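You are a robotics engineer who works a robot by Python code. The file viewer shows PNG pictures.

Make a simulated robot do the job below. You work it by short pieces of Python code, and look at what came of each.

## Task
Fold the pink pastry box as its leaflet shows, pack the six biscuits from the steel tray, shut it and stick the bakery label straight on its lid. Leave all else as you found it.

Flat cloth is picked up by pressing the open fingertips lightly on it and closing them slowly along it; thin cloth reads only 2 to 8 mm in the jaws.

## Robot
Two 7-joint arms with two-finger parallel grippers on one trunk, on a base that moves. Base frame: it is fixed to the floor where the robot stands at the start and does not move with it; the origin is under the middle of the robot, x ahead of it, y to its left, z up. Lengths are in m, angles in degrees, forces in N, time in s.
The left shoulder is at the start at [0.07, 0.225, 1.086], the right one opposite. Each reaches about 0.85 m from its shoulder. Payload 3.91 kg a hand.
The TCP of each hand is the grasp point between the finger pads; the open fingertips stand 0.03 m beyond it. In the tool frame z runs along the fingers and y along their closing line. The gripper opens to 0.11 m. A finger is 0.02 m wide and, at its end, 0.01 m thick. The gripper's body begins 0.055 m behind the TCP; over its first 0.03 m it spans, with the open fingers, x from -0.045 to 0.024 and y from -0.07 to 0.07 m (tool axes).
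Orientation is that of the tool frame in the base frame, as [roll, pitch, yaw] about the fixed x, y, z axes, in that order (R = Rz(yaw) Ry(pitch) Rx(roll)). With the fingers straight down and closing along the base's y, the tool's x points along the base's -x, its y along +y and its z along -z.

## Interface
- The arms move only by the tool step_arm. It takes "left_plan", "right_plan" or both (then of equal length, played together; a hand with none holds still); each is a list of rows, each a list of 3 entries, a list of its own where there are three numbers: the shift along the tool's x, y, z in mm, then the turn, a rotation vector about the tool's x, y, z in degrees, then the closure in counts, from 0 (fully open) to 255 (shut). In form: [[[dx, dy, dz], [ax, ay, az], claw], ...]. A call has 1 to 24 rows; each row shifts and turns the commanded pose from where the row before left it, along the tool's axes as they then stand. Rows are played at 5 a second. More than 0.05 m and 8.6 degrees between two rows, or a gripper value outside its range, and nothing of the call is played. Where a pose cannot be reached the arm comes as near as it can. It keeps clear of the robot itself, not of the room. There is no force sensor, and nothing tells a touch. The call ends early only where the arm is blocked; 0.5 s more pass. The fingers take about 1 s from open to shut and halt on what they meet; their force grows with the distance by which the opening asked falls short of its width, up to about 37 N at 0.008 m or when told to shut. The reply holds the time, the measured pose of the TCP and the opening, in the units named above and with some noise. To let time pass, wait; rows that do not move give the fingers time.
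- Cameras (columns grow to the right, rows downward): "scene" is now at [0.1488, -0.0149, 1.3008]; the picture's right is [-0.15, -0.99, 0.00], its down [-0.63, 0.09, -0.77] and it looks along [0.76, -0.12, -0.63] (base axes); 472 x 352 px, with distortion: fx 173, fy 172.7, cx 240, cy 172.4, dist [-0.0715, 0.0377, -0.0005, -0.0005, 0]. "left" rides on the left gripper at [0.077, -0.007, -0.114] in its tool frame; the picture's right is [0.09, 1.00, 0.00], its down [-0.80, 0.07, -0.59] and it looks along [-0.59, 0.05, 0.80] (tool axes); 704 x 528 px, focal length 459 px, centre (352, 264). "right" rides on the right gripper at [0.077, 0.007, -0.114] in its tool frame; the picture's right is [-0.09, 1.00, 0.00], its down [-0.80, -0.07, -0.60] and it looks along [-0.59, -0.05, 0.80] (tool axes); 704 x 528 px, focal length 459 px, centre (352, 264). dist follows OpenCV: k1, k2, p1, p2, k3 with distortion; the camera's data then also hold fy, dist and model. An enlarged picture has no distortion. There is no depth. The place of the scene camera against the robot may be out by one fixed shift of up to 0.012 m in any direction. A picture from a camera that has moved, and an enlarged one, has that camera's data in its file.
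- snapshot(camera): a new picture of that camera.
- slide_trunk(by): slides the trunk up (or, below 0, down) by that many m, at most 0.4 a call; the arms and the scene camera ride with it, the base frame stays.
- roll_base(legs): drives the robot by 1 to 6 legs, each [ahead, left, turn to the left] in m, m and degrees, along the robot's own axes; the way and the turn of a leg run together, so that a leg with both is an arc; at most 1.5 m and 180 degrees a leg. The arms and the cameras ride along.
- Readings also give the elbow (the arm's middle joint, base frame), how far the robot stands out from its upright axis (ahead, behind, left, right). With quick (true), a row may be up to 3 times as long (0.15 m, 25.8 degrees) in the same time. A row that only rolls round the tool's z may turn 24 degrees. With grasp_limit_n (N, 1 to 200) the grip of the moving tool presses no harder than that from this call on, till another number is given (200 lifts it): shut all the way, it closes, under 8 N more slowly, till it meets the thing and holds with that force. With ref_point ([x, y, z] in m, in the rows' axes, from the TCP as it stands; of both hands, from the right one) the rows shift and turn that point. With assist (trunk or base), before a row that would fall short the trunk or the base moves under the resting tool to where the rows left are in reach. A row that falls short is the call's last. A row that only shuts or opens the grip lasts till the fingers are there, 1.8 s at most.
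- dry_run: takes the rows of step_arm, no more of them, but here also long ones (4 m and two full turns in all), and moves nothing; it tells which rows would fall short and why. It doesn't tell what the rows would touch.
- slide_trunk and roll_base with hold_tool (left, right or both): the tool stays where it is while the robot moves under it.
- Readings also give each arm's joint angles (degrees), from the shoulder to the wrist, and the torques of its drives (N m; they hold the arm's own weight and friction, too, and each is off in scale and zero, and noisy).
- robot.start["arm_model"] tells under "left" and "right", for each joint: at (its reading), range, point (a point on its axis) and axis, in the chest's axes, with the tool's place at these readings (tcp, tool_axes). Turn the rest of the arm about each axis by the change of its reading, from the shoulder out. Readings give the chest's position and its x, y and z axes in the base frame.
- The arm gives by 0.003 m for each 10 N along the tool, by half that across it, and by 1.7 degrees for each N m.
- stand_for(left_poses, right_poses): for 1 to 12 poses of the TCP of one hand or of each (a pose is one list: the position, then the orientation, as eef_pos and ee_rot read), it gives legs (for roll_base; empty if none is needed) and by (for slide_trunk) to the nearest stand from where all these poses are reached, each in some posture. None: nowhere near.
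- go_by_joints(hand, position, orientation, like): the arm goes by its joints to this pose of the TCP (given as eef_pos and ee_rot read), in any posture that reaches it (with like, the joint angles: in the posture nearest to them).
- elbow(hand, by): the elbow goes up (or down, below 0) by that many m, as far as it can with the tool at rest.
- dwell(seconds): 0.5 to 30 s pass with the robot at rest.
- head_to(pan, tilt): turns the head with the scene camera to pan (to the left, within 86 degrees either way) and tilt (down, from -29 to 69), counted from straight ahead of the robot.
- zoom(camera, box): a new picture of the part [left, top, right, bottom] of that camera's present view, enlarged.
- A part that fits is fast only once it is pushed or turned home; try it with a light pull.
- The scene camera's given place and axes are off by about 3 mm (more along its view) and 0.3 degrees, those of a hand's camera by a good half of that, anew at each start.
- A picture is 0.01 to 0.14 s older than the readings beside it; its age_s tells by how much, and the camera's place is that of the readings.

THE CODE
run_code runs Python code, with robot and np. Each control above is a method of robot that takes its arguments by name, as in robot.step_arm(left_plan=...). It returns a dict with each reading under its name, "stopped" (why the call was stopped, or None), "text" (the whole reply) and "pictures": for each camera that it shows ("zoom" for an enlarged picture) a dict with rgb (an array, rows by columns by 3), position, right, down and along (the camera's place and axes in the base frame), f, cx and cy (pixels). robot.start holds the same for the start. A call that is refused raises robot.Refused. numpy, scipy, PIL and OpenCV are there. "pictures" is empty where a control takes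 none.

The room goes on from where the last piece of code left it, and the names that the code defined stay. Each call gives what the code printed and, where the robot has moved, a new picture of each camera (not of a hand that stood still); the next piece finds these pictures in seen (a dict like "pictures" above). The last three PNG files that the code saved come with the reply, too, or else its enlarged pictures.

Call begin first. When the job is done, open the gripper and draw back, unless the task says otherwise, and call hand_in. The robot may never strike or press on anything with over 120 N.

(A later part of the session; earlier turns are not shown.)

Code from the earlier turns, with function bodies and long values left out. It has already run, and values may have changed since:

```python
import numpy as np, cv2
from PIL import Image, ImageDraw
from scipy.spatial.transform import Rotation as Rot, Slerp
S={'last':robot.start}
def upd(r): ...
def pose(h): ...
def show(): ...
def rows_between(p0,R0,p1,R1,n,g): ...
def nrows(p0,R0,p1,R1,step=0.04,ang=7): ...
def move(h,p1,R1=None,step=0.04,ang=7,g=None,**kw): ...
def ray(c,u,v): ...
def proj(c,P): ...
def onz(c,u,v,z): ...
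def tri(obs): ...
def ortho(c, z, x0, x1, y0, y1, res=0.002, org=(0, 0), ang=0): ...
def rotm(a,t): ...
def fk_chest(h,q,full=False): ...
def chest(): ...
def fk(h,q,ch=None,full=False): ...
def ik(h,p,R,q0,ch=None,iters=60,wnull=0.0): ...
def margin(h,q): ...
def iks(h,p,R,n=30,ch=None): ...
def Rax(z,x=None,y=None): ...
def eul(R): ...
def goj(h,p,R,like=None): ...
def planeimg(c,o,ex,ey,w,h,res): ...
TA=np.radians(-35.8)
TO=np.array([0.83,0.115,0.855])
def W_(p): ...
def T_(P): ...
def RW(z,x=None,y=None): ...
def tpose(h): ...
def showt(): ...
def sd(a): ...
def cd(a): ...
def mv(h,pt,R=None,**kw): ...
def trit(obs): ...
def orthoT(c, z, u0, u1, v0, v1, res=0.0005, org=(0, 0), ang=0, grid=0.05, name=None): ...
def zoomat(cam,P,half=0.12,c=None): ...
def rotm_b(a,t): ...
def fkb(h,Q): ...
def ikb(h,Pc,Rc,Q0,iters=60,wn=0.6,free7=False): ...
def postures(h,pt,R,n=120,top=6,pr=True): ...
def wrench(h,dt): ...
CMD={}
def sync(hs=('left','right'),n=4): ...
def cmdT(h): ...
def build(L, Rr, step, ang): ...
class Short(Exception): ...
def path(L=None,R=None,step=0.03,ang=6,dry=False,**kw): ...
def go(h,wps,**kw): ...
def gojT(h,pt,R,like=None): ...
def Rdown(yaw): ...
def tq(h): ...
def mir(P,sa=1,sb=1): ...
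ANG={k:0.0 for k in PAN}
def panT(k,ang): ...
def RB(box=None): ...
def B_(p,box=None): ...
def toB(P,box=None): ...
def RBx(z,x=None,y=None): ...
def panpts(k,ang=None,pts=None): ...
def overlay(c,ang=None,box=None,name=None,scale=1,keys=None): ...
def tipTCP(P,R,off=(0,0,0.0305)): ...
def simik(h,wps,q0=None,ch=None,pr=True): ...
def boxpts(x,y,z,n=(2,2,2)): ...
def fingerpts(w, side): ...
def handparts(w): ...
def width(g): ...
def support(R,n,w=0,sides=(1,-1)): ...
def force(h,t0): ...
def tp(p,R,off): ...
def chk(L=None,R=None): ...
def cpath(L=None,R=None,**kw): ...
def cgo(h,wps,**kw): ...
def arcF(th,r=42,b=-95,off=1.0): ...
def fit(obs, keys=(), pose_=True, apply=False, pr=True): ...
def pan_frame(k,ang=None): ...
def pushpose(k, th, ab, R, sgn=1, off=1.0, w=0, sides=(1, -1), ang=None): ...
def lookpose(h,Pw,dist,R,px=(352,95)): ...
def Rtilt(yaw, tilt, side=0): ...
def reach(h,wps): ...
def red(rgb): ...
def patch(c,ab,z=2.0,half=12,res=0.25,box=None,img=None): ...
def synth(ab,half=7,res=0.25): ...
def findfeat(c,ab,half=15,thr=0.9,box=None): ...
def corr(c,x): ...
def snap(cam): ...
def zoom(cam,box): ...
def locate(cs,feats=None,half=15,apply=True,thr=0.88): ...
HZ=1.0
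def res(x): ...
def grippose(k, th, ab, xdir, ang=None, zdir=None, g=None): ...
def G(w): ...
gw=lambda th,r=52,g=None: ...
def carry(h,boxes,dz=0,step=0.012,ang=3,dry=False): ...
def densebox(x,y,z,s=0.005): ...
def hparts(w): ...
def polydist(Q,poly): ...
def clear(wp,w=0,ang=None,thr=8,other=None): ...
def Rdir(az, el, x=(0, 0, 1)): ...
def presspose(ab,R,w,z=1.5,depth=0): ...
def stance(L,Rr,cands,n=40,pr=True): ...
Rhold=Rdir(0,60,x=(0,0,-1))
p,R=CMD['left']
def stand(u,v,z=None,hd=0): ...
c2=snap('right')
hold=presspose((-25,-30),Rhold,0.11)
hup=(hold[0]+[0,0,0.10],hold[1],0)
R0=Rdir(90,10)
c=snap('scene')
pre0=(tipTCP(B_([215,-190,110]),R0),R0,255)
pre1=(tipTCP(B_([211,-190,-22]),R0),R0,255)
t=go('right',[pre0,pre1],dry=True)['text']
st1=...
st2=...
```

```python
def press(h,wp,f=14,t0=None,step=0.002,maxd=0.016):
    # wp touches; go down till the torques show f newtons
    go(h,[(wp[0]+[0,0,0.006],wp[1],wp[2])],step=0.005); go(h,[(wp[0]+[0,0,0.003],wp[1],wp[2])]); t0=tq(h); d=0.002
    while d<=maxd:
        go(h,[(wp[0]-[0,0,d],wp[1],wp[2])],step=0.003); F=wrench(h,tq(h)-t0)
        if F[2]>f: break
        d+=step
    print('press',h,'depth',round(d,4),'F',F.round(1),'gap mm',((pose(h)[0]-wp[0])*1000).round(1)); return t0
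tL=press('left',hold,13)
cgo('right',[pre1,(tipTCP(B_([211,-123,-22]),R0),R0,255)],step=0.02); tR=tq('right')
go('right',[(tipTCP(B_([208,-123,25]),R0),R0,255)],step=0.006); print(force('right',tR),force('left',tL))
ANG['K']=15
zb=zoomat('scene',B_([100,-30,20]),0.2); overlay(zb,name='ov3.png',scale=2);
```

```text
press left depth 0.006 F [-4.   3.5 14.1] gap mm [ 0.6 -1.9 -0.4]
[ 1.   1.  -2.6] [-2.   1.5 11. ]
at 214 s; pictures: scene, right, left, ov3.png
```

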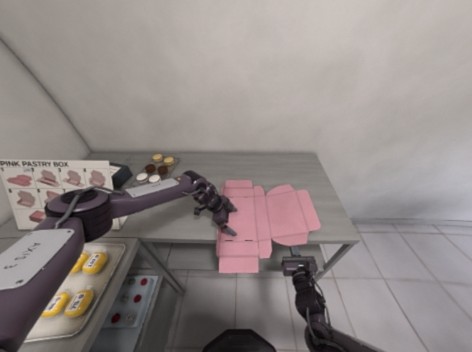

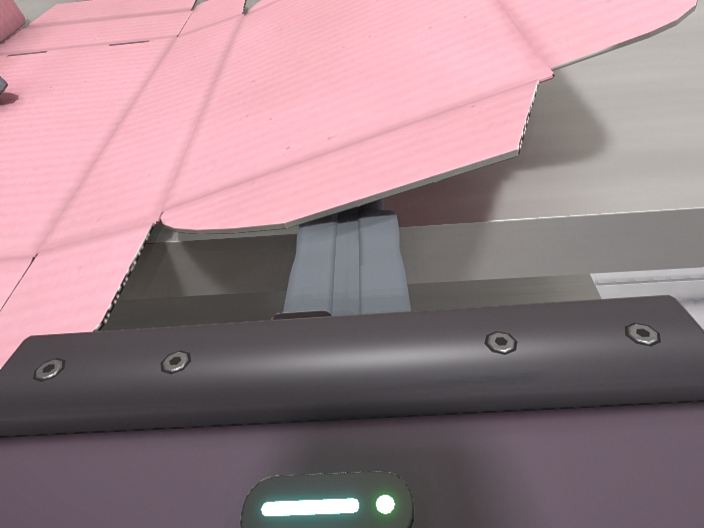

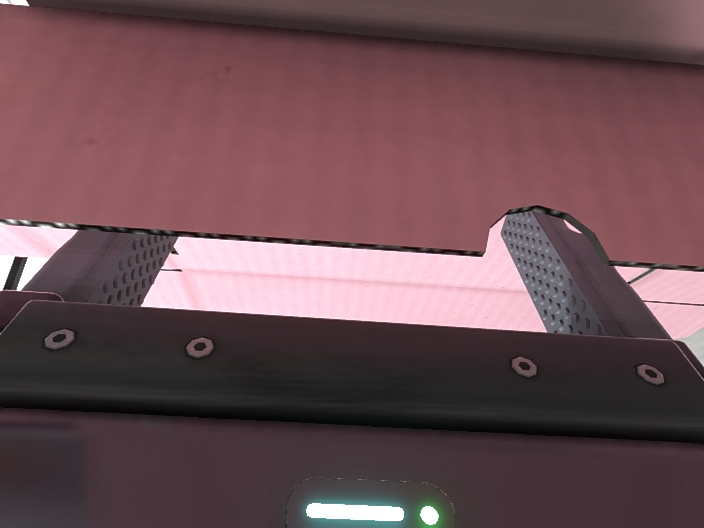

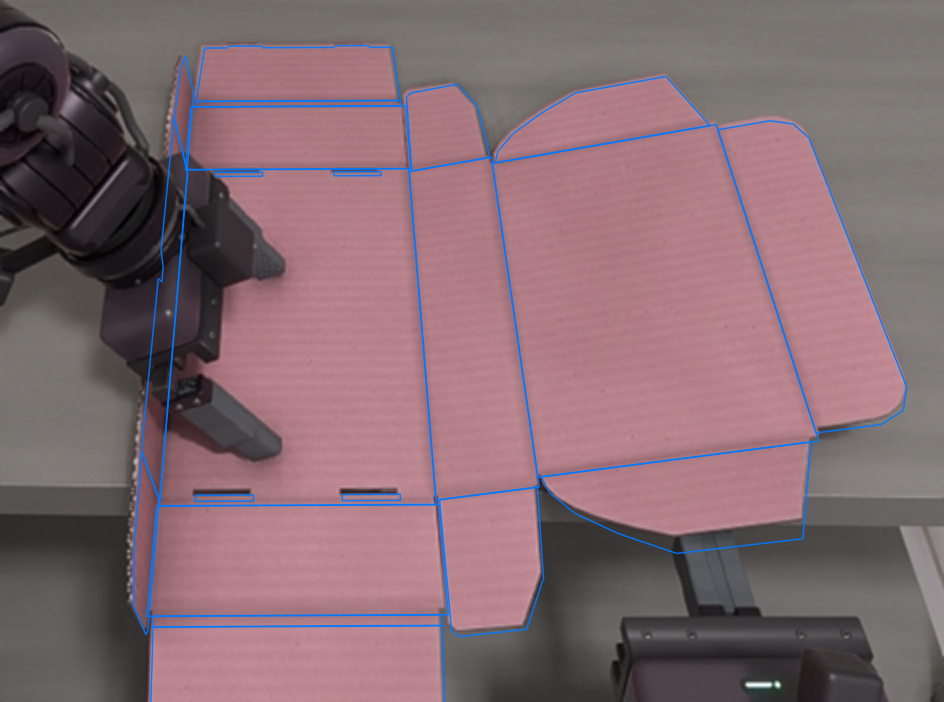

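```python
p,R=CMD['left']; go('left',[(p-[0,0,0.002],R,None)])
cgo('right',[w for K,w in st1[:3]],step=0.008); print(force('right',tR),force('left',tL))
ANG['K']=45; zb=zoomat('scene',B_([70,-30,60]),0.2); overlay(zb,name='ov2.png',scale=1.5);
cgo('right',[w for K,w in st1[3:]],step=0.008); print(force('right',tR),force('left',tL))
ANG['K']=90; zb=zoomat('scene',B_([50,-30,80]),0.22); overlay(zb,name='ov3.png',scale=2);
```

```text
[ 1.   2.  -3.9] [-2.6  1.4 18.3]
[-0.5  3.1 -4.7] [-2.1  0.9 17.8]
at 220 s; pictures: scene, right, ov2.png, ov3.png
```

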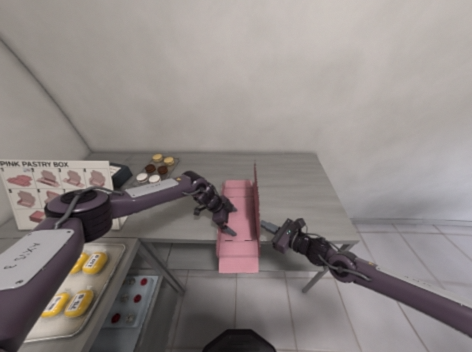

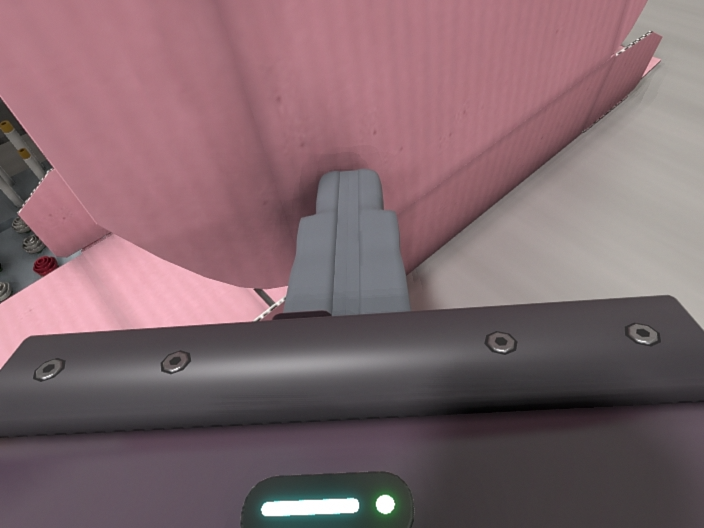

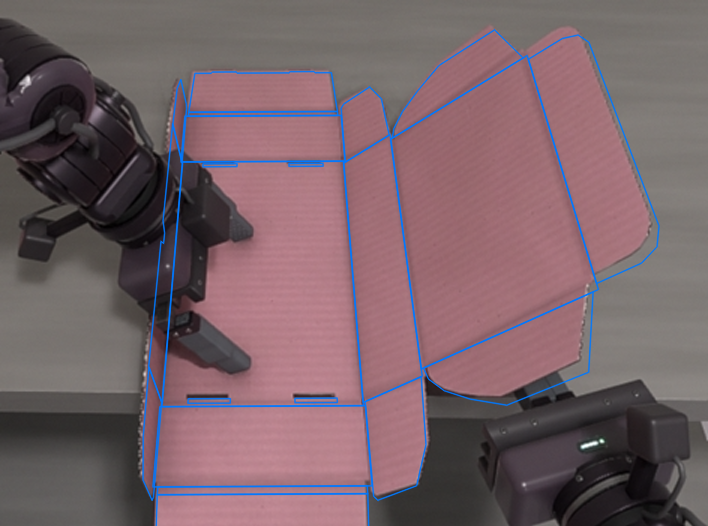

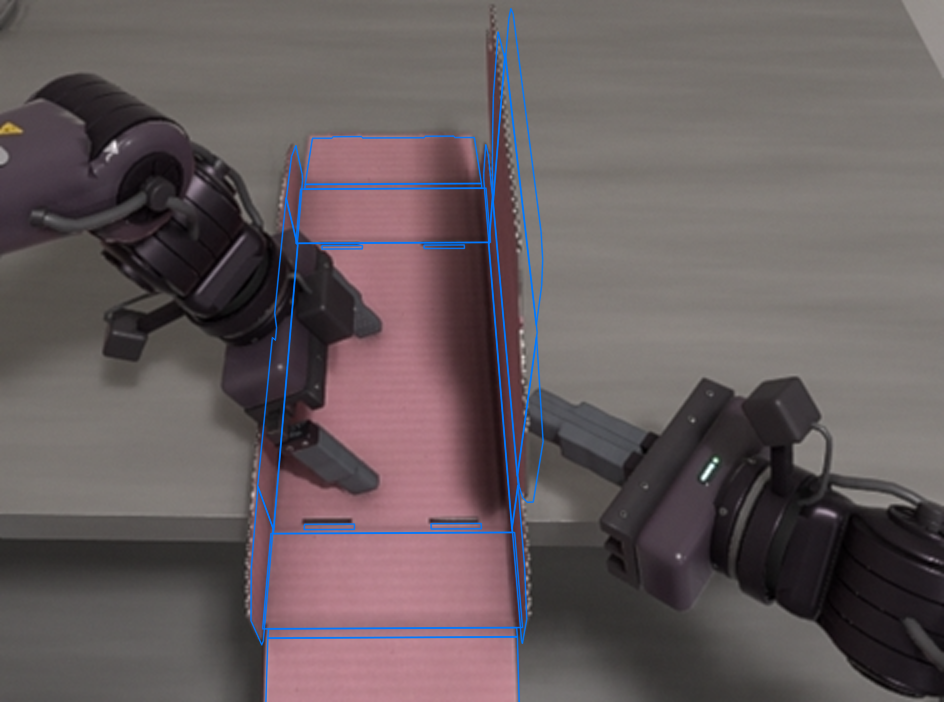

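```python
pk=lambda K,r,b=-85,az=55,el=25,off=0.75: pushpose('K',K,(76+r,b),Rdir(90+az,el),off=off)
cgo('right',[pk(75,100,-90,50,15),pk(72,70,-88,52,20),pk(72,46,-85,55,22),pk(90,46),pk(105,46,el=29),pk(115,46,el=31)],step=0.006); print(force('right',tR),force('left',tL))
ANG['K']=115; zb=zoomat('scene',B_([30,-30,80]),0.2); overlay(zb,name='ov2.png',scale=1.5);
cgo('right',[pk(124,46,el=33),pk(133,46,el=35)],step=0.004); print(force('right',tR),force('left',tL))
ANG['K']=130; zb=zoomat('scene',B_([10,-30,80]),0.2); overlay(zb,name='ov3.png',scale=2);
```

```text
[-4.6 -1.4 -4.4] [-4.1  3.1 20.6]
[-6.6 -2.7 -2.9] [-0.5  1.8 18. ]
at 226 s; pictures: scene, right, ov2.png, ov3.png
```

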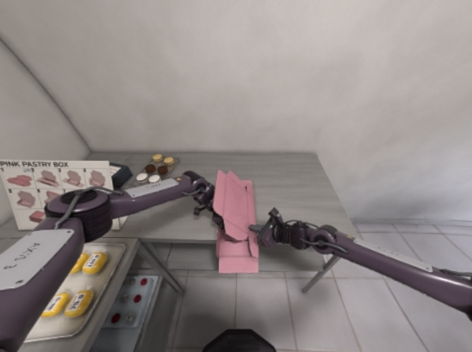

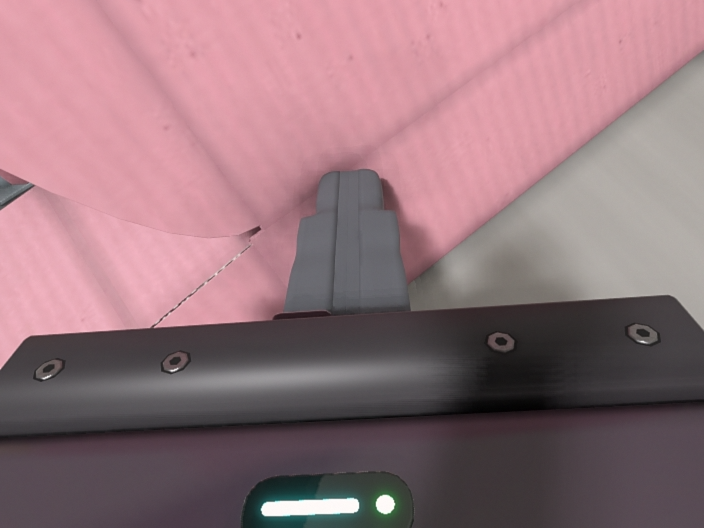

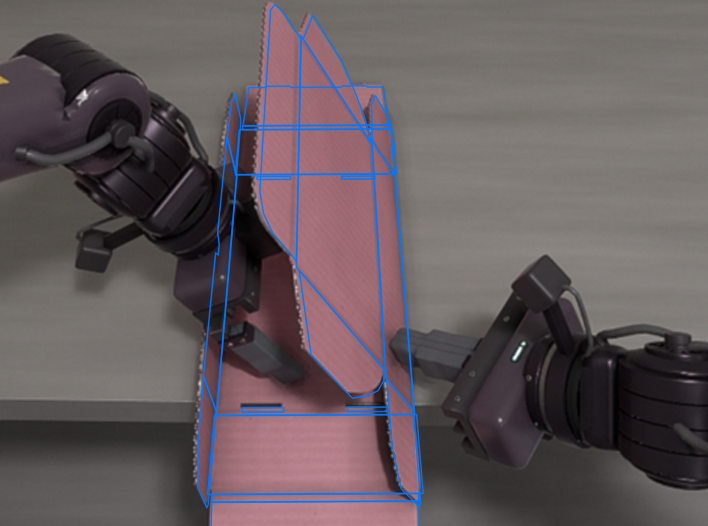

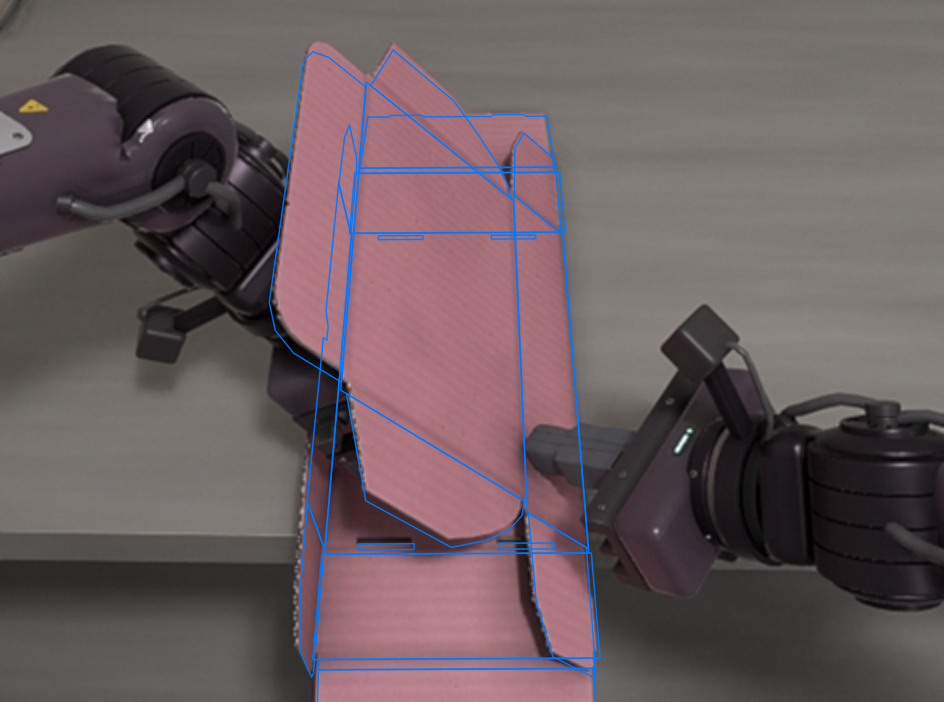

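```python
cgo('right',[pk(120,46,el=33),pk(105,46,el=29),pk(90,46),pk(75,46),pk(75,46,off=25)],step=0.005)
upd(robot.dwell(seconds=1.5))
ANG['K']=90; zb=zoomat('scene',B_([10,-30,80]),0.22); overlay(zb,name='ov3.png',scale=2);
```

```text
at 232 s; pictures: scene, right, ov3.png
```

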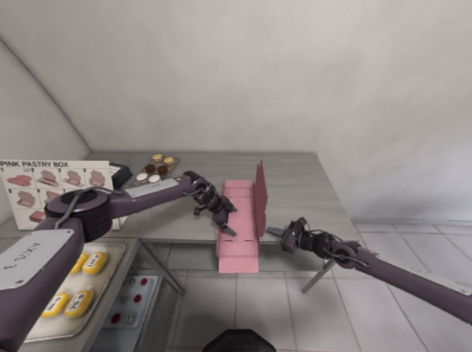

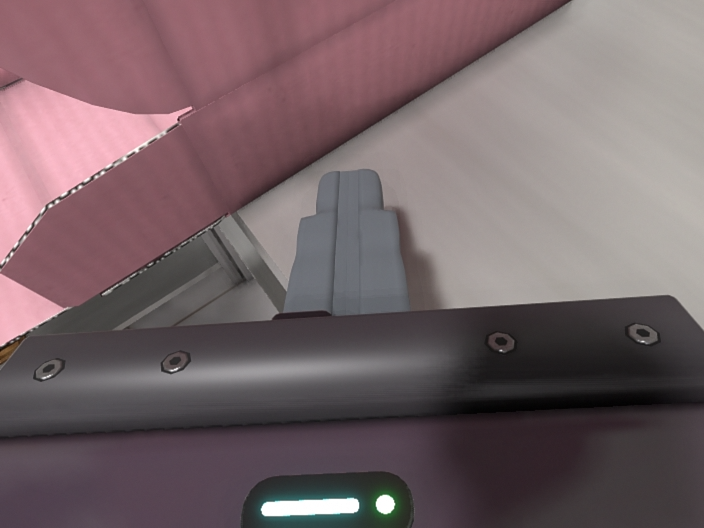

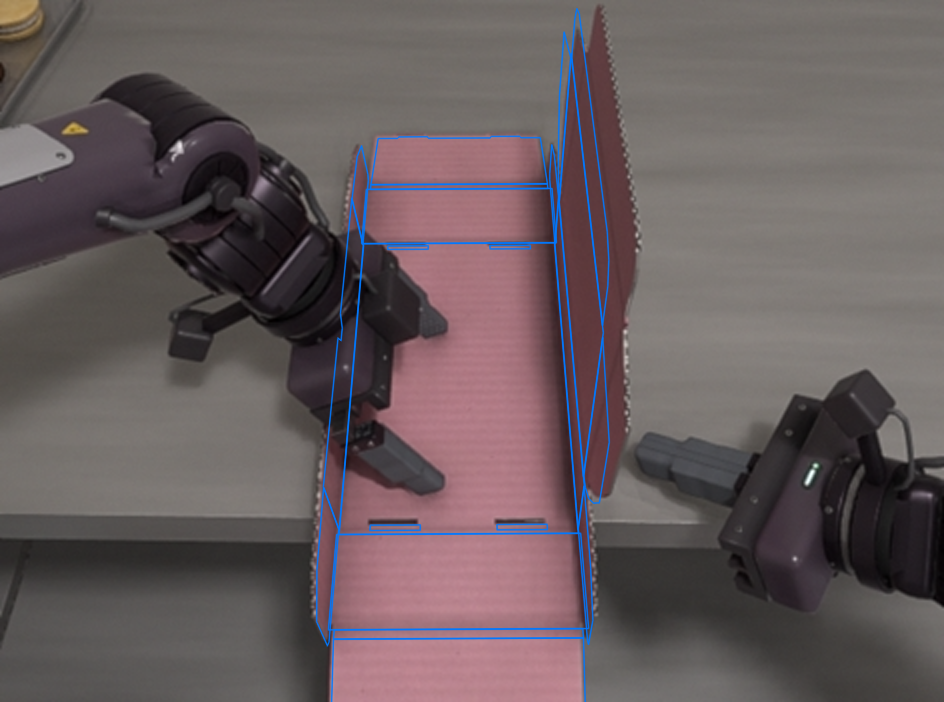

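```python
cgo('right',[pk(80,45),pk(95,45),pk(110,45,el=30),pk(124,45,el=33),pk(133,45,el=35),pk(137,45,el=36)],step=0.005); print(force('right',tR),force('left',tL))
cgo('right',[pk(120,46,el=33),pk(105,46,el=29),pk(90,46),pk(75,46),pk(75,46,off=25)],step=0.005)
p,R=CMD['left']; go('left',[(p+[0,0,0.015],R,None)],step=0.005)
Rl=Rdir(90,35)
w=lookpose('right',B_([0,-120,40]),0.33,Rl,px=(352,100)); print(T_(w[0]),clear(w,0.0,thr=20,other=(CMD['left'],0.11)))
mid=(B_([140,-230,130]),Rdir(110,30),255); print(clear(mid,0,thr=20))
cgo('right',[mid,w]); upd(robot.dwell(seconds=1.0))
c=snap('right'); overlay(c,name='ov2.png',scale=1.5)
zb=zoomat('scene',B_([10,-30,80]),0.22); overlay(zb,name='ov3.png',scale=2);
```

```text
[-6.8 -3.3 -2. ] [-1.7  2.  18.2]
[-0.167  -0.4244  0.1704] {'hands': 162.0}
{}
right hand would fall short: row 9, 10, 11, 12 (row 9: joint 5, 7 at its end (1 is at the shoulder); short by 0.02 m and 3.0 degrees; the last pose is in reach with the trunk moved by 0.05 m; with assist the robot looks for a place from which the rows are in reach)
Traceback (most recent call last):
  File "code49", line 8, in <module>
    cgo('right',[mid,w]); upd(robot.dwell(seconds=1.0))
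    ~~~^^^^^^^^^^^^^^^^^
  File "code30", line 8, in cgo
    def cgo(h,wps,**kw): return cpath(**{'L' if h=='left' else 'R':wps},**kw)
                                ~~~~~^^^^^^^^^^^^^^^^^^^^^^^^^^^^^^^^^^^^^^^^
  File "code30", line 7, in cpath
    chk(L,R); return path(L,R,**kw)
    ~~~^^^^^
  File "code30", line 5, in chk
    if 'every row is in reach' not in t: print(t); raise Short()
                                                   ^^^^^^^^^^^^^
Short
at 242 s; pictures: scene, left
```

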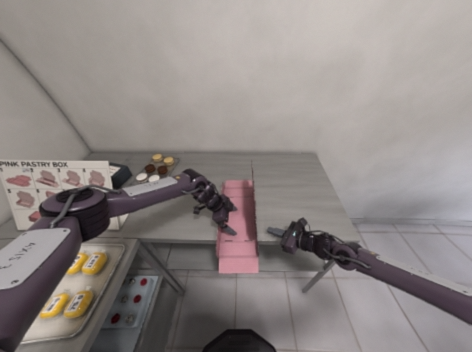

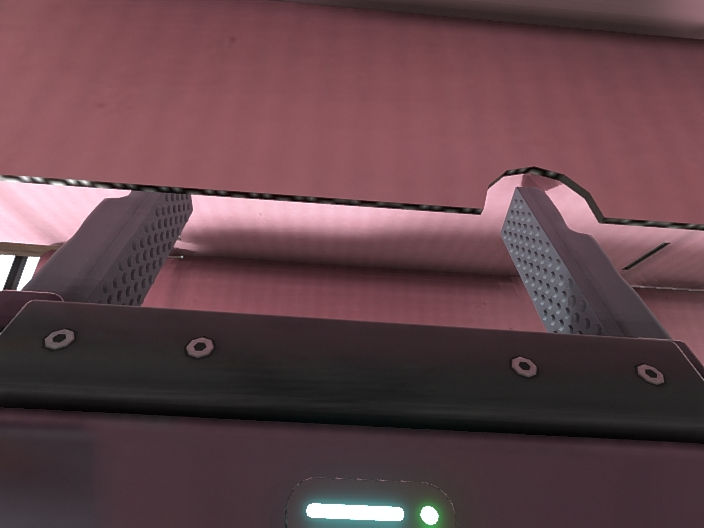

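```python
upd(robot.dwell(seconds=1.0))
zb=zoomat('scene',B_([0,-130,30]),0.09); overlay(zb,name='ov2.png',scale=2); Image.fromarray(zb['rgb']).resize((944,702),Image.BICUBIC).save('ov1.png')
zc=zoomat('scene',B_([10,-30,80]),0.22); overlay(zc,name='ov3.png',scale=2);
```

```text
at 243 s; pictures: scene, ov2.png, ov1.png, ov3.png
```

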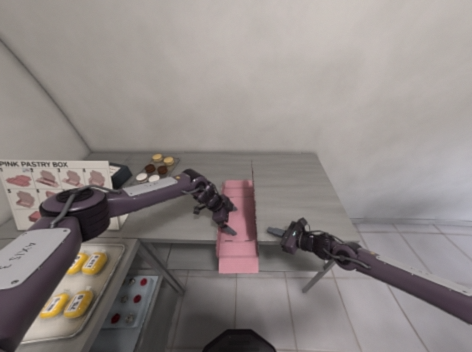

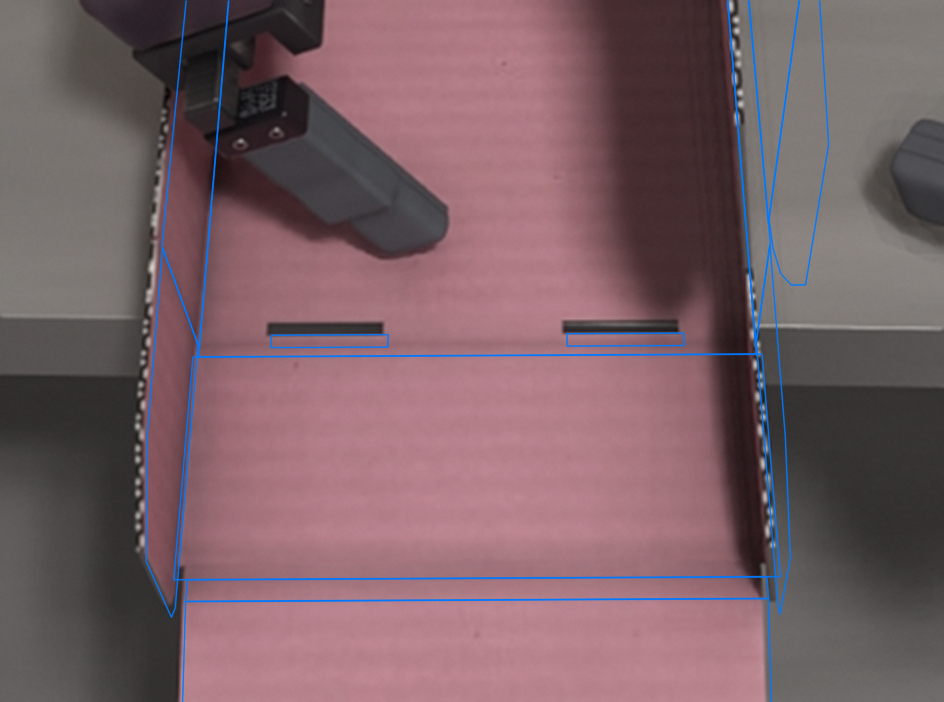

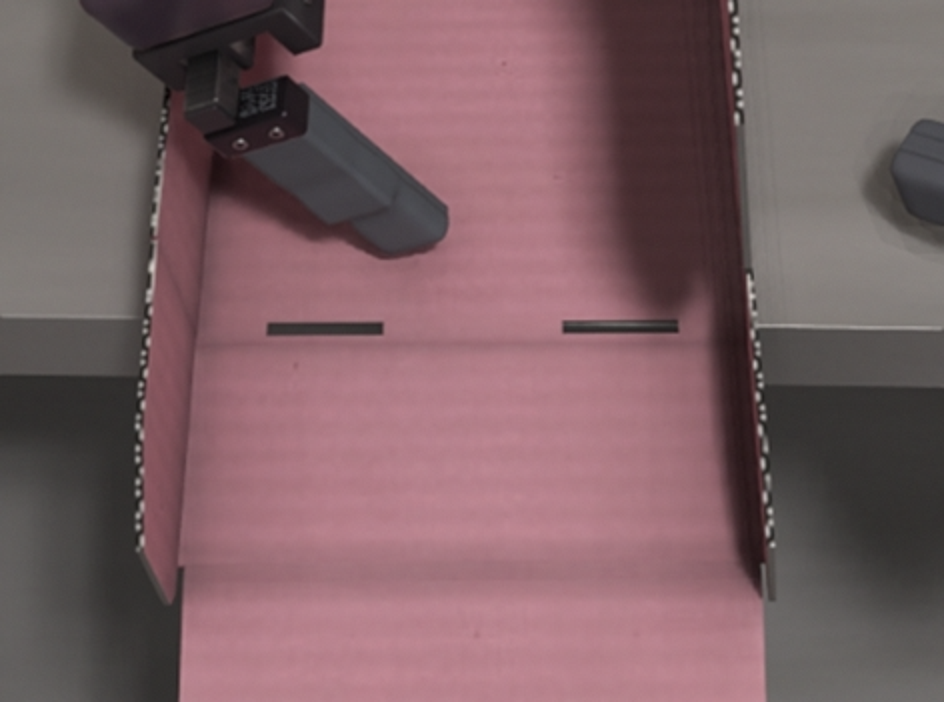

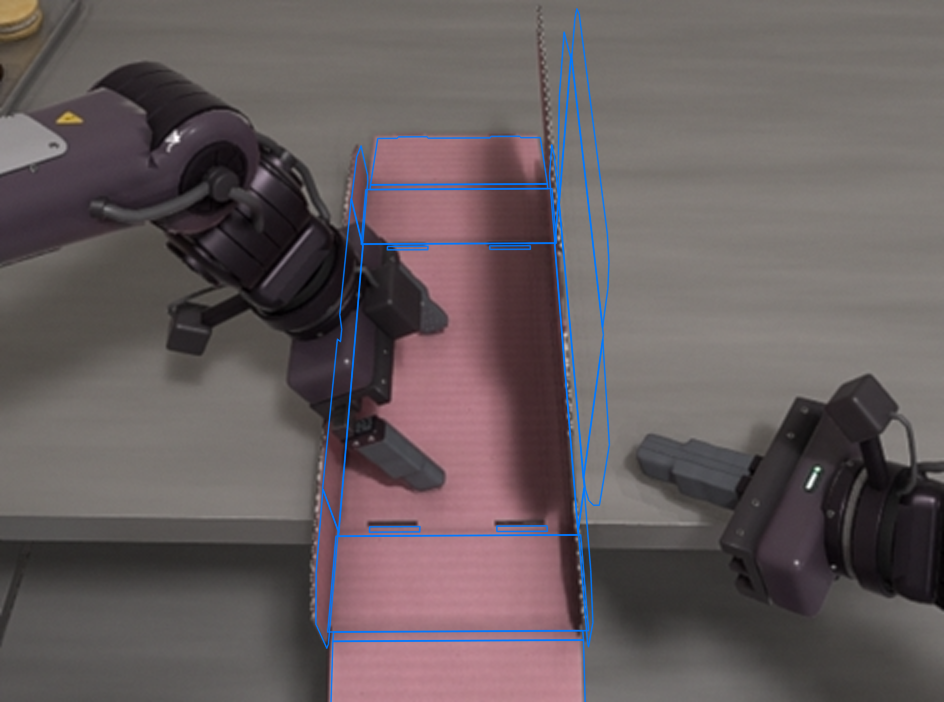

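```python
def h2(x,y,s=2): return ((x+0.5)/s-0.5,(y+0.5)/s-0.5)
locate([zb],half=17)
fit([(zb,'floor',(-56.5,-114.25),h2(267,329)),(zb,'floor',(56.5,-114.25),h2(679,326)),(zb,'floor',(24.5,-114.25),h2(562,327)),(zc,'floor',(24.5,114.25),h2(488,244)),(zc,'floor',(-24.5,114.25),h2(428,244)),
     (zb,'eKR',(128.5,-164),h2(771,545)),(zb,'eFR',(-128.5,-164),h2(140,548)),(zb,'K',(133,-116),h2(750,272)),(zb,'F',(-133,-116),h2(151,242)),(zc,'tuck',((333,87),(333,-87)),h2(549,120))],['F','K','lid'],apply=True)
```

```text
features 4
{'u': 0.1118, 'v': -0.4205, 'yaw': -89.7069} {} res mm [-0.9  0.1  0.5 -0.   0.9 -0.1 -0.5  0.   0.1  0.   0. ]
{'u': 0.1023, 'v': -0.4217, 'yaw': -90.0253} {'F': 83.9, 'K': 94.4, 'lid': 1.0} res mm [ -0.2   8.8   0.8   9.4   0.6   9.2   1.    7.2  -0.8   7.3  -1.1 -20.3  -0.9 -20.6   0.3  -1.8   0.3   6.4   0.   -0.2  -0.   -0. ]
at 243 s; pictures: none, as the robot has not moved
```

```python
fit([(zb,'floor',(-56.5,-114.25),h2(267,329)),(zb,'floor',(56.5,-114.25),h2(679,326)),(zb,'floor',(24.5,-114.25),h2(562,327)),(zc,'floor',(24.5,114.25),h2(488,244)),(zc,'floor',(-24.5,114.25),h2(428,244)),
     (zb,'eKR',(116.5,-188),h2(771,545)),(zb,'eFR',(-116.5,-188),h2(140,548)),(zb,'K',((133,-116),(133,0)),h2(750,272)),(zb,'F',((-133,-116),(-133,0)),h2(151,242)),(zc,'tuck',((333,87),(333,-87)),h2(549,120))],['F','K','lid'],apply=True)
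Rv_=Rdir(0,90,x=(-1,0,0)); hold2=presspose((12,-30),Rv_,0.11)
print(clear((hold2[0],Rv_),0.11,thr=12))
for K,l in ((110,-25),(120,-38),(125,-45)): print(K,l,clear(hold2,0.11,{**ANG,'K':K,'lid':l},thr=10),clear(pk(K,46,el=33),0,{**ANG,'K':K,'lid':l},thr=10,other=(hold2,0.11)))
```

```text
{'u': 0.1116, 'v': -0.4215, 'yaw': -89.9797} {'F': 83.4, 'K': 94.7, 'lid': 0.6} res mm [ 0.2 -0.1  0.1  0.4  0.2  0.2  0.5 -0.1 -0.9  0.1 -0.1 -0.2 -0.5 -0.4 -0.1 -0.3 -0.   0.2  0.   0. ]
{'body:lid': 5.7, 'wrist:lid': -0.7, 'wrist:tuck': -0.6, 'f+:table': 1.5, 'f+:floor': -0.3, 'f-:table': 1.5, 'f-:floor': -0.3}
110 -25 {'body:lid': 0.6, 'wrist:lid': 0.1, 'wrist:tuck': 5.0, 'f+:table': 1.5, 'f+:floor': -0.3, 'f-:table': 1.5, 'f-:floor': -0.3} {'f+:K': 2.9, 'f-:K': -0.2, 'f-:lid': 8.7, 'hands': 39.0}
120 -38 {'body:lid': -0.5, 'wrist:lid': -0.3, 'wrist:tuck': 3.6, 'f+:table': 1.5, 'f+:floor': -0.3, 'f-:table': 1.5, 'f-:floor': -0.3} {'body:dR': 9.3, 'f+:K': 2.5, 'f+:lid': 0.7, 'f-:K': -0.2, 'f-:lid': -0.4, 'hands': 24.0}
125 -45 {'body:lid': -0.6, 'wrist:lid': -0.5, 'wrist:tuck': 4.9, 'f+:table': 1.5, 'f+:floor': -0.3, 'f-:table': 1.5, 'f-:floor': -0.3} {'body:dR': 5.6, 'f+:K': 2.4, 'f+:lid': -0.6, 'f-:K': -0.0, 'f-:lid': -0.6, 'hands': 20.0}
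at 243 s; pictures: none, as the robot has not moved
```

```python
def eargrip(K,bt=-110,r=26,el=20,g=None):
    # right hand on the near back ear; tip at flat (76+r,bt)
    Rm,t=panT('K',{**ANG,'K':K}); z=Rm@np.array([-sd(el),cd(el),0]); x=Rm@np.array([1,0,0.])
    R=RBx(z,x=x); return (tipTCP(B_(Rm@np.array([76+r,bt,HZ])+t),R),R,g)
e0=eargrip(94,-205,60,g=G(0.035)); e1=eargrip(94)
m=(B_([150,-215,80]),Rdir(110,22),255)
for w_ in (m,e0,eargrip(94,-160,43),e1): print(clear(w_,0.035,thr=10,other=(CMD['left'],0.11)))
cgo('right',[m,e0]); cgo('right',[e1],step=0.015); showt()
```

```text
{'hands': 168.0}
{'hands': 124.0}
{'hands': 87.0}
{'body:eKR': 6.6, 'body:iR': 9.7, 'hands': 58.0}
right hand would fall short: row 10 (row 10: joint 5, 7 at its end (1 is at the shoulder); short by 0.006 m and 1.0 degrees; another posture of the arm reaches the last pose; with assist the robot looks for a place from which the rows are in reach)
Traceback (most recent call last):
  File "code53", line 9, in <module>
    cgo('right',[m,e0]); cgo('right',[e1],step=0.015); showt()
    ~~~^^^^^^^^^^^^^^^^
  File "code30", line 8, in cgo
    def cgo(h,wps,**kw): return cpath(**{'L' if h=='left' else 'R':wps},**kw)
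                                ~~~~~^^^^^^^^^^^^^^^^^^^^^^^^^^^^^^^^^^^^^^^^
  File "code30", line 7, in cpath
    chk(L,R); return path(L,R,**kw)
    ~~~^^^^^
  File "code30", line 5, in chk
    if 'every row is in reach' not in t: print(t); raise Short()
                                                   ^^^^^^^^^^^^^
Short
at 243 s; pictures: scene
```

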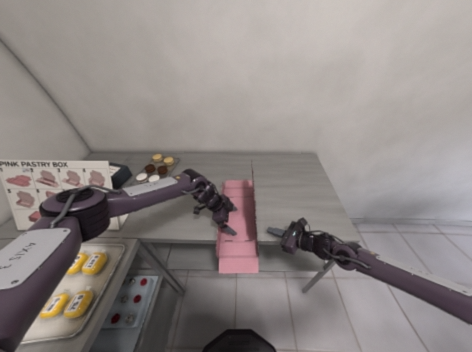

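```python
showt()
A90={**ANG,'K':90}
pl=lambda l,off=0.75: pushpose('lid',l,(133+120,-90),Rdir(10,35),sgn=-1,off=off,ang=A90)
for l in (5,-20,-48): print(l,T_(pl(l)[0]),clear(pl(l),0,{**A90,'lid':l},thr=10,other=(eargrip(90),0.002)))
stance([pl(5,20),pl(-20),pl(-48),hold],[e0,e1,eargrip(80)],[(u,v,z,0) for u in (-0.50,-0.56) for v in (-0.32,-0.40) for z in (0.40,0.47)],n=30);
```

```text
left T [ 0.0798 -0.3925  0.0409] x [ 0.    0.87 -0.5 ] y [ 1. -0.  0.] z [-0.   -0.5  -0.87] w 0.1101 q [74.1, 22.6, -100.9, 65.0, -47.7, 15.6, 44.0]
right T [ 0.0153 -0.5648  0.0414] x [0.24 0.35 0.91] y [ 0.82 -0.57  0.  ] z [ 0.52  0.74 -0.42] w 0.0003 q [32.7, 59.5, -76.4, 95.4, -0.7, 13.1, -130.9]
t 242.8 chestT [-0.4779 -0.423   0.4646] hdg -35.8
5 [ 0.0212 -0.4552  0.1868] {'f+:lid': -0.0, 'f-:lid': 0.9, 'hands': 80.0}
-20 [ 0.0212 -0.5067  0.1803] {'f+:lid': 0.0, 'f-:lid': 0.8, 'hands': 46.0}
-48 [ 0.0232 -0.5664  0.1645] {'f+:lid': -0.0, 'f+:tuck': 9.4, 'f-:lid': 0.6, 'hands': 39.0}
(-0.5, -0.32, 0.4, 0) [12.0, 0.0] [  86.   27.  -96.   93.  -29.    9. -102.] [  -7.   50.  -69.  130.   72.  -27. -172.]
(-0.5, -0.32, 0.47, 0) [17.0, 11.0] [  77.   25.  -98.   88.  -25.    8. -109.] [  -4.   47.  -74.  116.   70.  -23. -161.]
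(-0.5, -0.4, 0.4, 0) [14.0, 2.0] [  81.   40.  -90.   99.  -34.   13. -109.] [-43.   1. -34. 128.  33.  -9. 156.]
(-0.5, -0.4, 0.47, 0) [16.0, 2.0] [  76.   38.  -96.   94.  -27.   13. -114.] [-45.  -8. -23. 116.  19.   0. 159.]
(-0.56, -0.32, 0.4, 0) [2.0, 12.0] [  85.   21.  -95.   77.  -31.   17. -106.] [  18.   52.  -84.  123.   72.  -40. -160.]
(-0.56, -0.32, 0.47, 0) [-1.0, 17.0] [  64.   16.  -71.   68.  -46.    7. -130.] [  13.   47.  -82.  110.   67.  -32. -152.]
(-0.56, -0.4, 0.4, 0) [10.0, 3.0] [  85.   33.  -93.   84.  -33.   21. -111.] [-33.  -6. -28. 122.  28. -15. 155.]
(-0.56, -0.4, 0.47, 0) [9.0, 9.0] [  75.   31.  -90.   78.  -33.   19. -120.] [  15.   32.  -85.  104.   74.  -35. -163.]
at 243 s; pictures: none, as the robot has not moved
```

```python
def stand(u,v,z=None,hd=0,hold=None):
    r=S['last']; x,y,hh=r['robot x, y, heading']; kw={'hold_tool':hold} if hold else {}
    cT=T_(r['chest position'])
    d=Rot.from_euler('z',-hh,degrees=True).apply(W_([u,v,0])-np.array([x,y,TO[2]]))
    turn=np.degrees(TA)+hd-hh
    if z is not None and z-cT[2]>0.01: upd(robot.slide_trunk(by=float(z-cT[2]),**kw))
    legs=[[float(d[0]),float(d[1]),0]] if np.hypot(d[0],d[1])>0.008 else []
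    if abs(turn)>1.5: legs.append([0,0,float(turn)])
    if legs:
        r=upd(robot.roll_base(legs=legs,**kw))
        for l in r['text'].split('\n'):
            if any(s in l for s in ('short','bump','keep','reach')): print(l)
    if z is not None and z-cT[2]<-0.01: upd(robot.slide_trunk(by=float(z-cT[2]),**kw))
    sync(n=3)
p,R=CMD['left']
cpath(L=[(p-R.apply([0,0,0.06])+[0,0,0.01],R,0),(B_([-90,-50,170]),R,255)],R=[(B_([150,-150,60]),Rdir(125,22),255)])
stand(-0.51,-0.34,hold='both'); showt()
print(go('right',[m,e0,e1],dry=True)['text']); print(go('left',[pl(5,30),pl(-20),pl(-48)],dry=True)['text'])
```

```text
left T [ 0.0619 -0.3332  0.1728] x [-0.    0.87 -0.5 ] y [ 1.  0. -0.] z [-0.   -0.5  -0.87] w 0.0003 q [85.6, 23.9, -94.2, 73.1, -59.8, 16.9, 52.3]
right T [-0.036  -0.5725  0.0593] x [0.31 0.22 0.93] y [ 0.57 -0.82  0.  ] z [ 0.76  0.53 -0.37] w 0.0003 q [19.2, 71.6, -73.3, 104.8, 21.2, 4.6, -124.0]
t 249.6 chestT [-0.5043 -0.3396  0.465 ] hdg -35.9
every row is in reach
every row is in reach
at 250 s; pictures: scene, right, left
```

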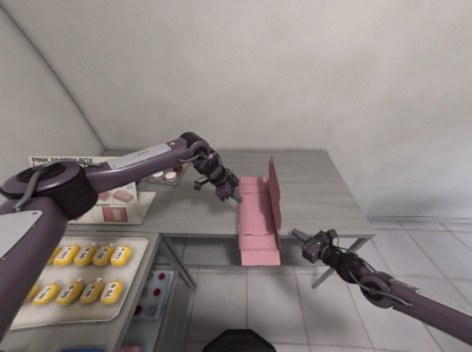

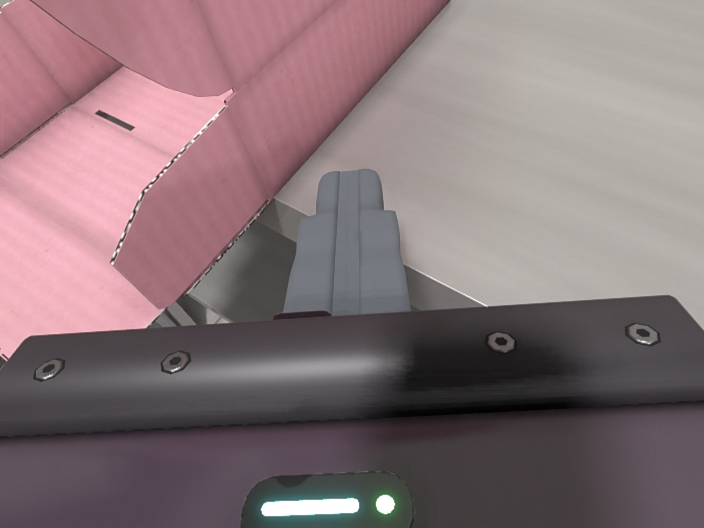

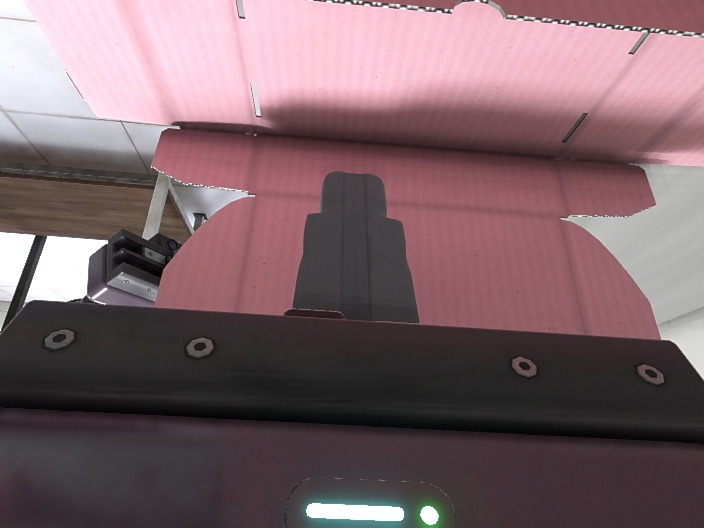

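```python
m=(B_([140,-225,75]),Rdir(105,21),255)
e0=eargrip(94,-205,60,g=G(0.035)); e1=eargrip(94,-110,27)
cgo('left',[(B_([-80,-70,190]),Rdir(10,35),255)])
cgo('right',[m,e0]); cgo('right',[e1],step=0.015); showt()
c=snap('right'); overlay(c,name='ov2.png',scale=1.5);
```

```text
left T [ 0.0401 -0.3406  0.1896] x [ 0.1  -0.56  0.82] y [-0.99 -0.17  0.  ] z [ 0.14 -0.81 -0.57] w 0.0003 q [96.7, 36.3, -123.5, 92.9, -6.4, 22.0, -101.0]
right T [-0.027  -0.4937  0.036 ] x [0.34 0.07 0.94] y [ 0.   -1.    0.07] z [ 0.94 -0.02 -0.34] w 0.0351 q [9.9, 39.1, -72.3, 100.3, 57.9, -29.1, -150.7]
t 260.0 chestT [-0.5053 -0.3374  0.4644] hdg -35.9
at 260 s; pictures: scene, right, left, ov2.png
```

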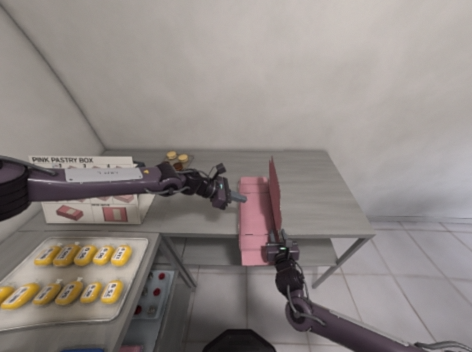

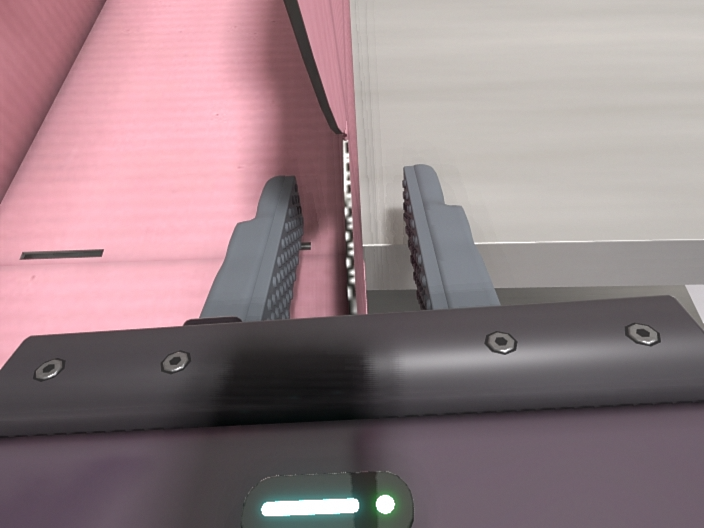

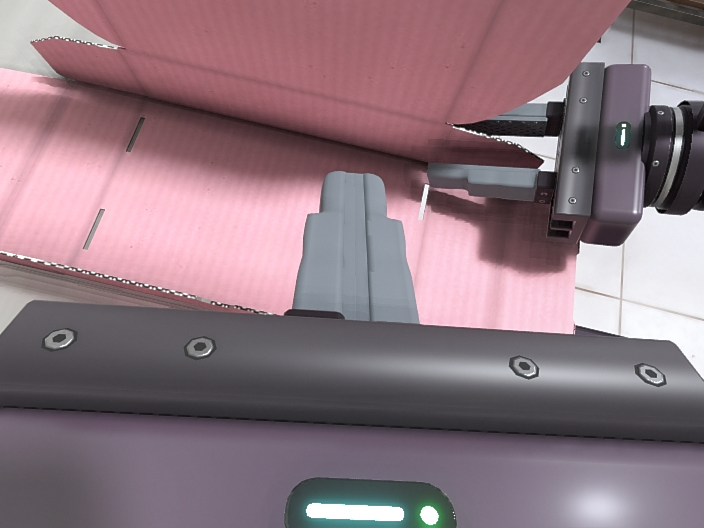

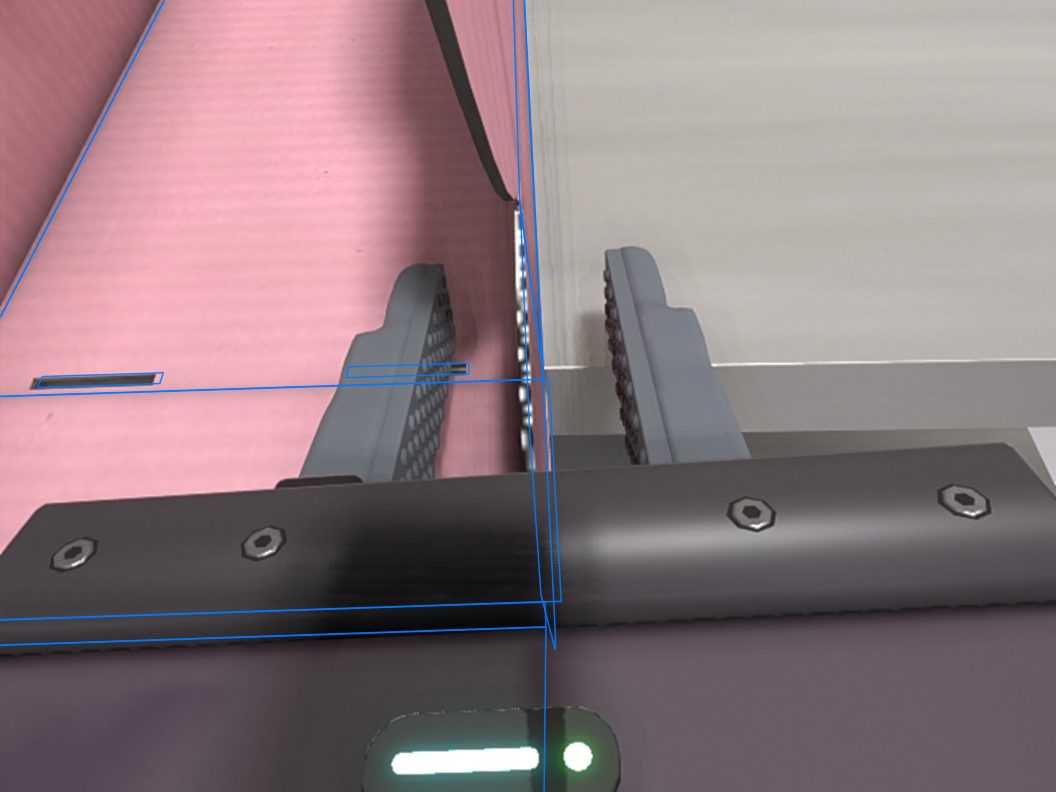

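```python
r=go('right',[(None,None,255)],grasp_limit_n=200); print(r['right_gripper_width'])
pl=lambda l,off=0.75: pushpose('lid',l,(133+120,-95),Rdir(5,35),sgn=-1,off=off)
cgo('left',[pl(0,20)]); cgo('left',[pl(l) for l in (0,-12,-24,-36,-48)],step=0.007)
upd(robot.dwell(seconds=0.5))
zc=zoomat('scene',B_([60,-30,80]),0.2); overlay(zc,{**ANG,'lid':-48},name='ov1.png',scale=2)
cgo('left',[pl(l) for l in (-36,-24,-12,0)]+[pl(0,30)],step=0.008)
upd(robot.dwell(seconds=1.0))
zc=zoomat('scene',B_([60,-30,80]),0.2); overlay(zc,{**ANG,'lid':-20},name='ov2.png',scale=2);
```

```text
0.0015
at 273 s; pictures: scene, right, left, ov1.png, ov2.png
```

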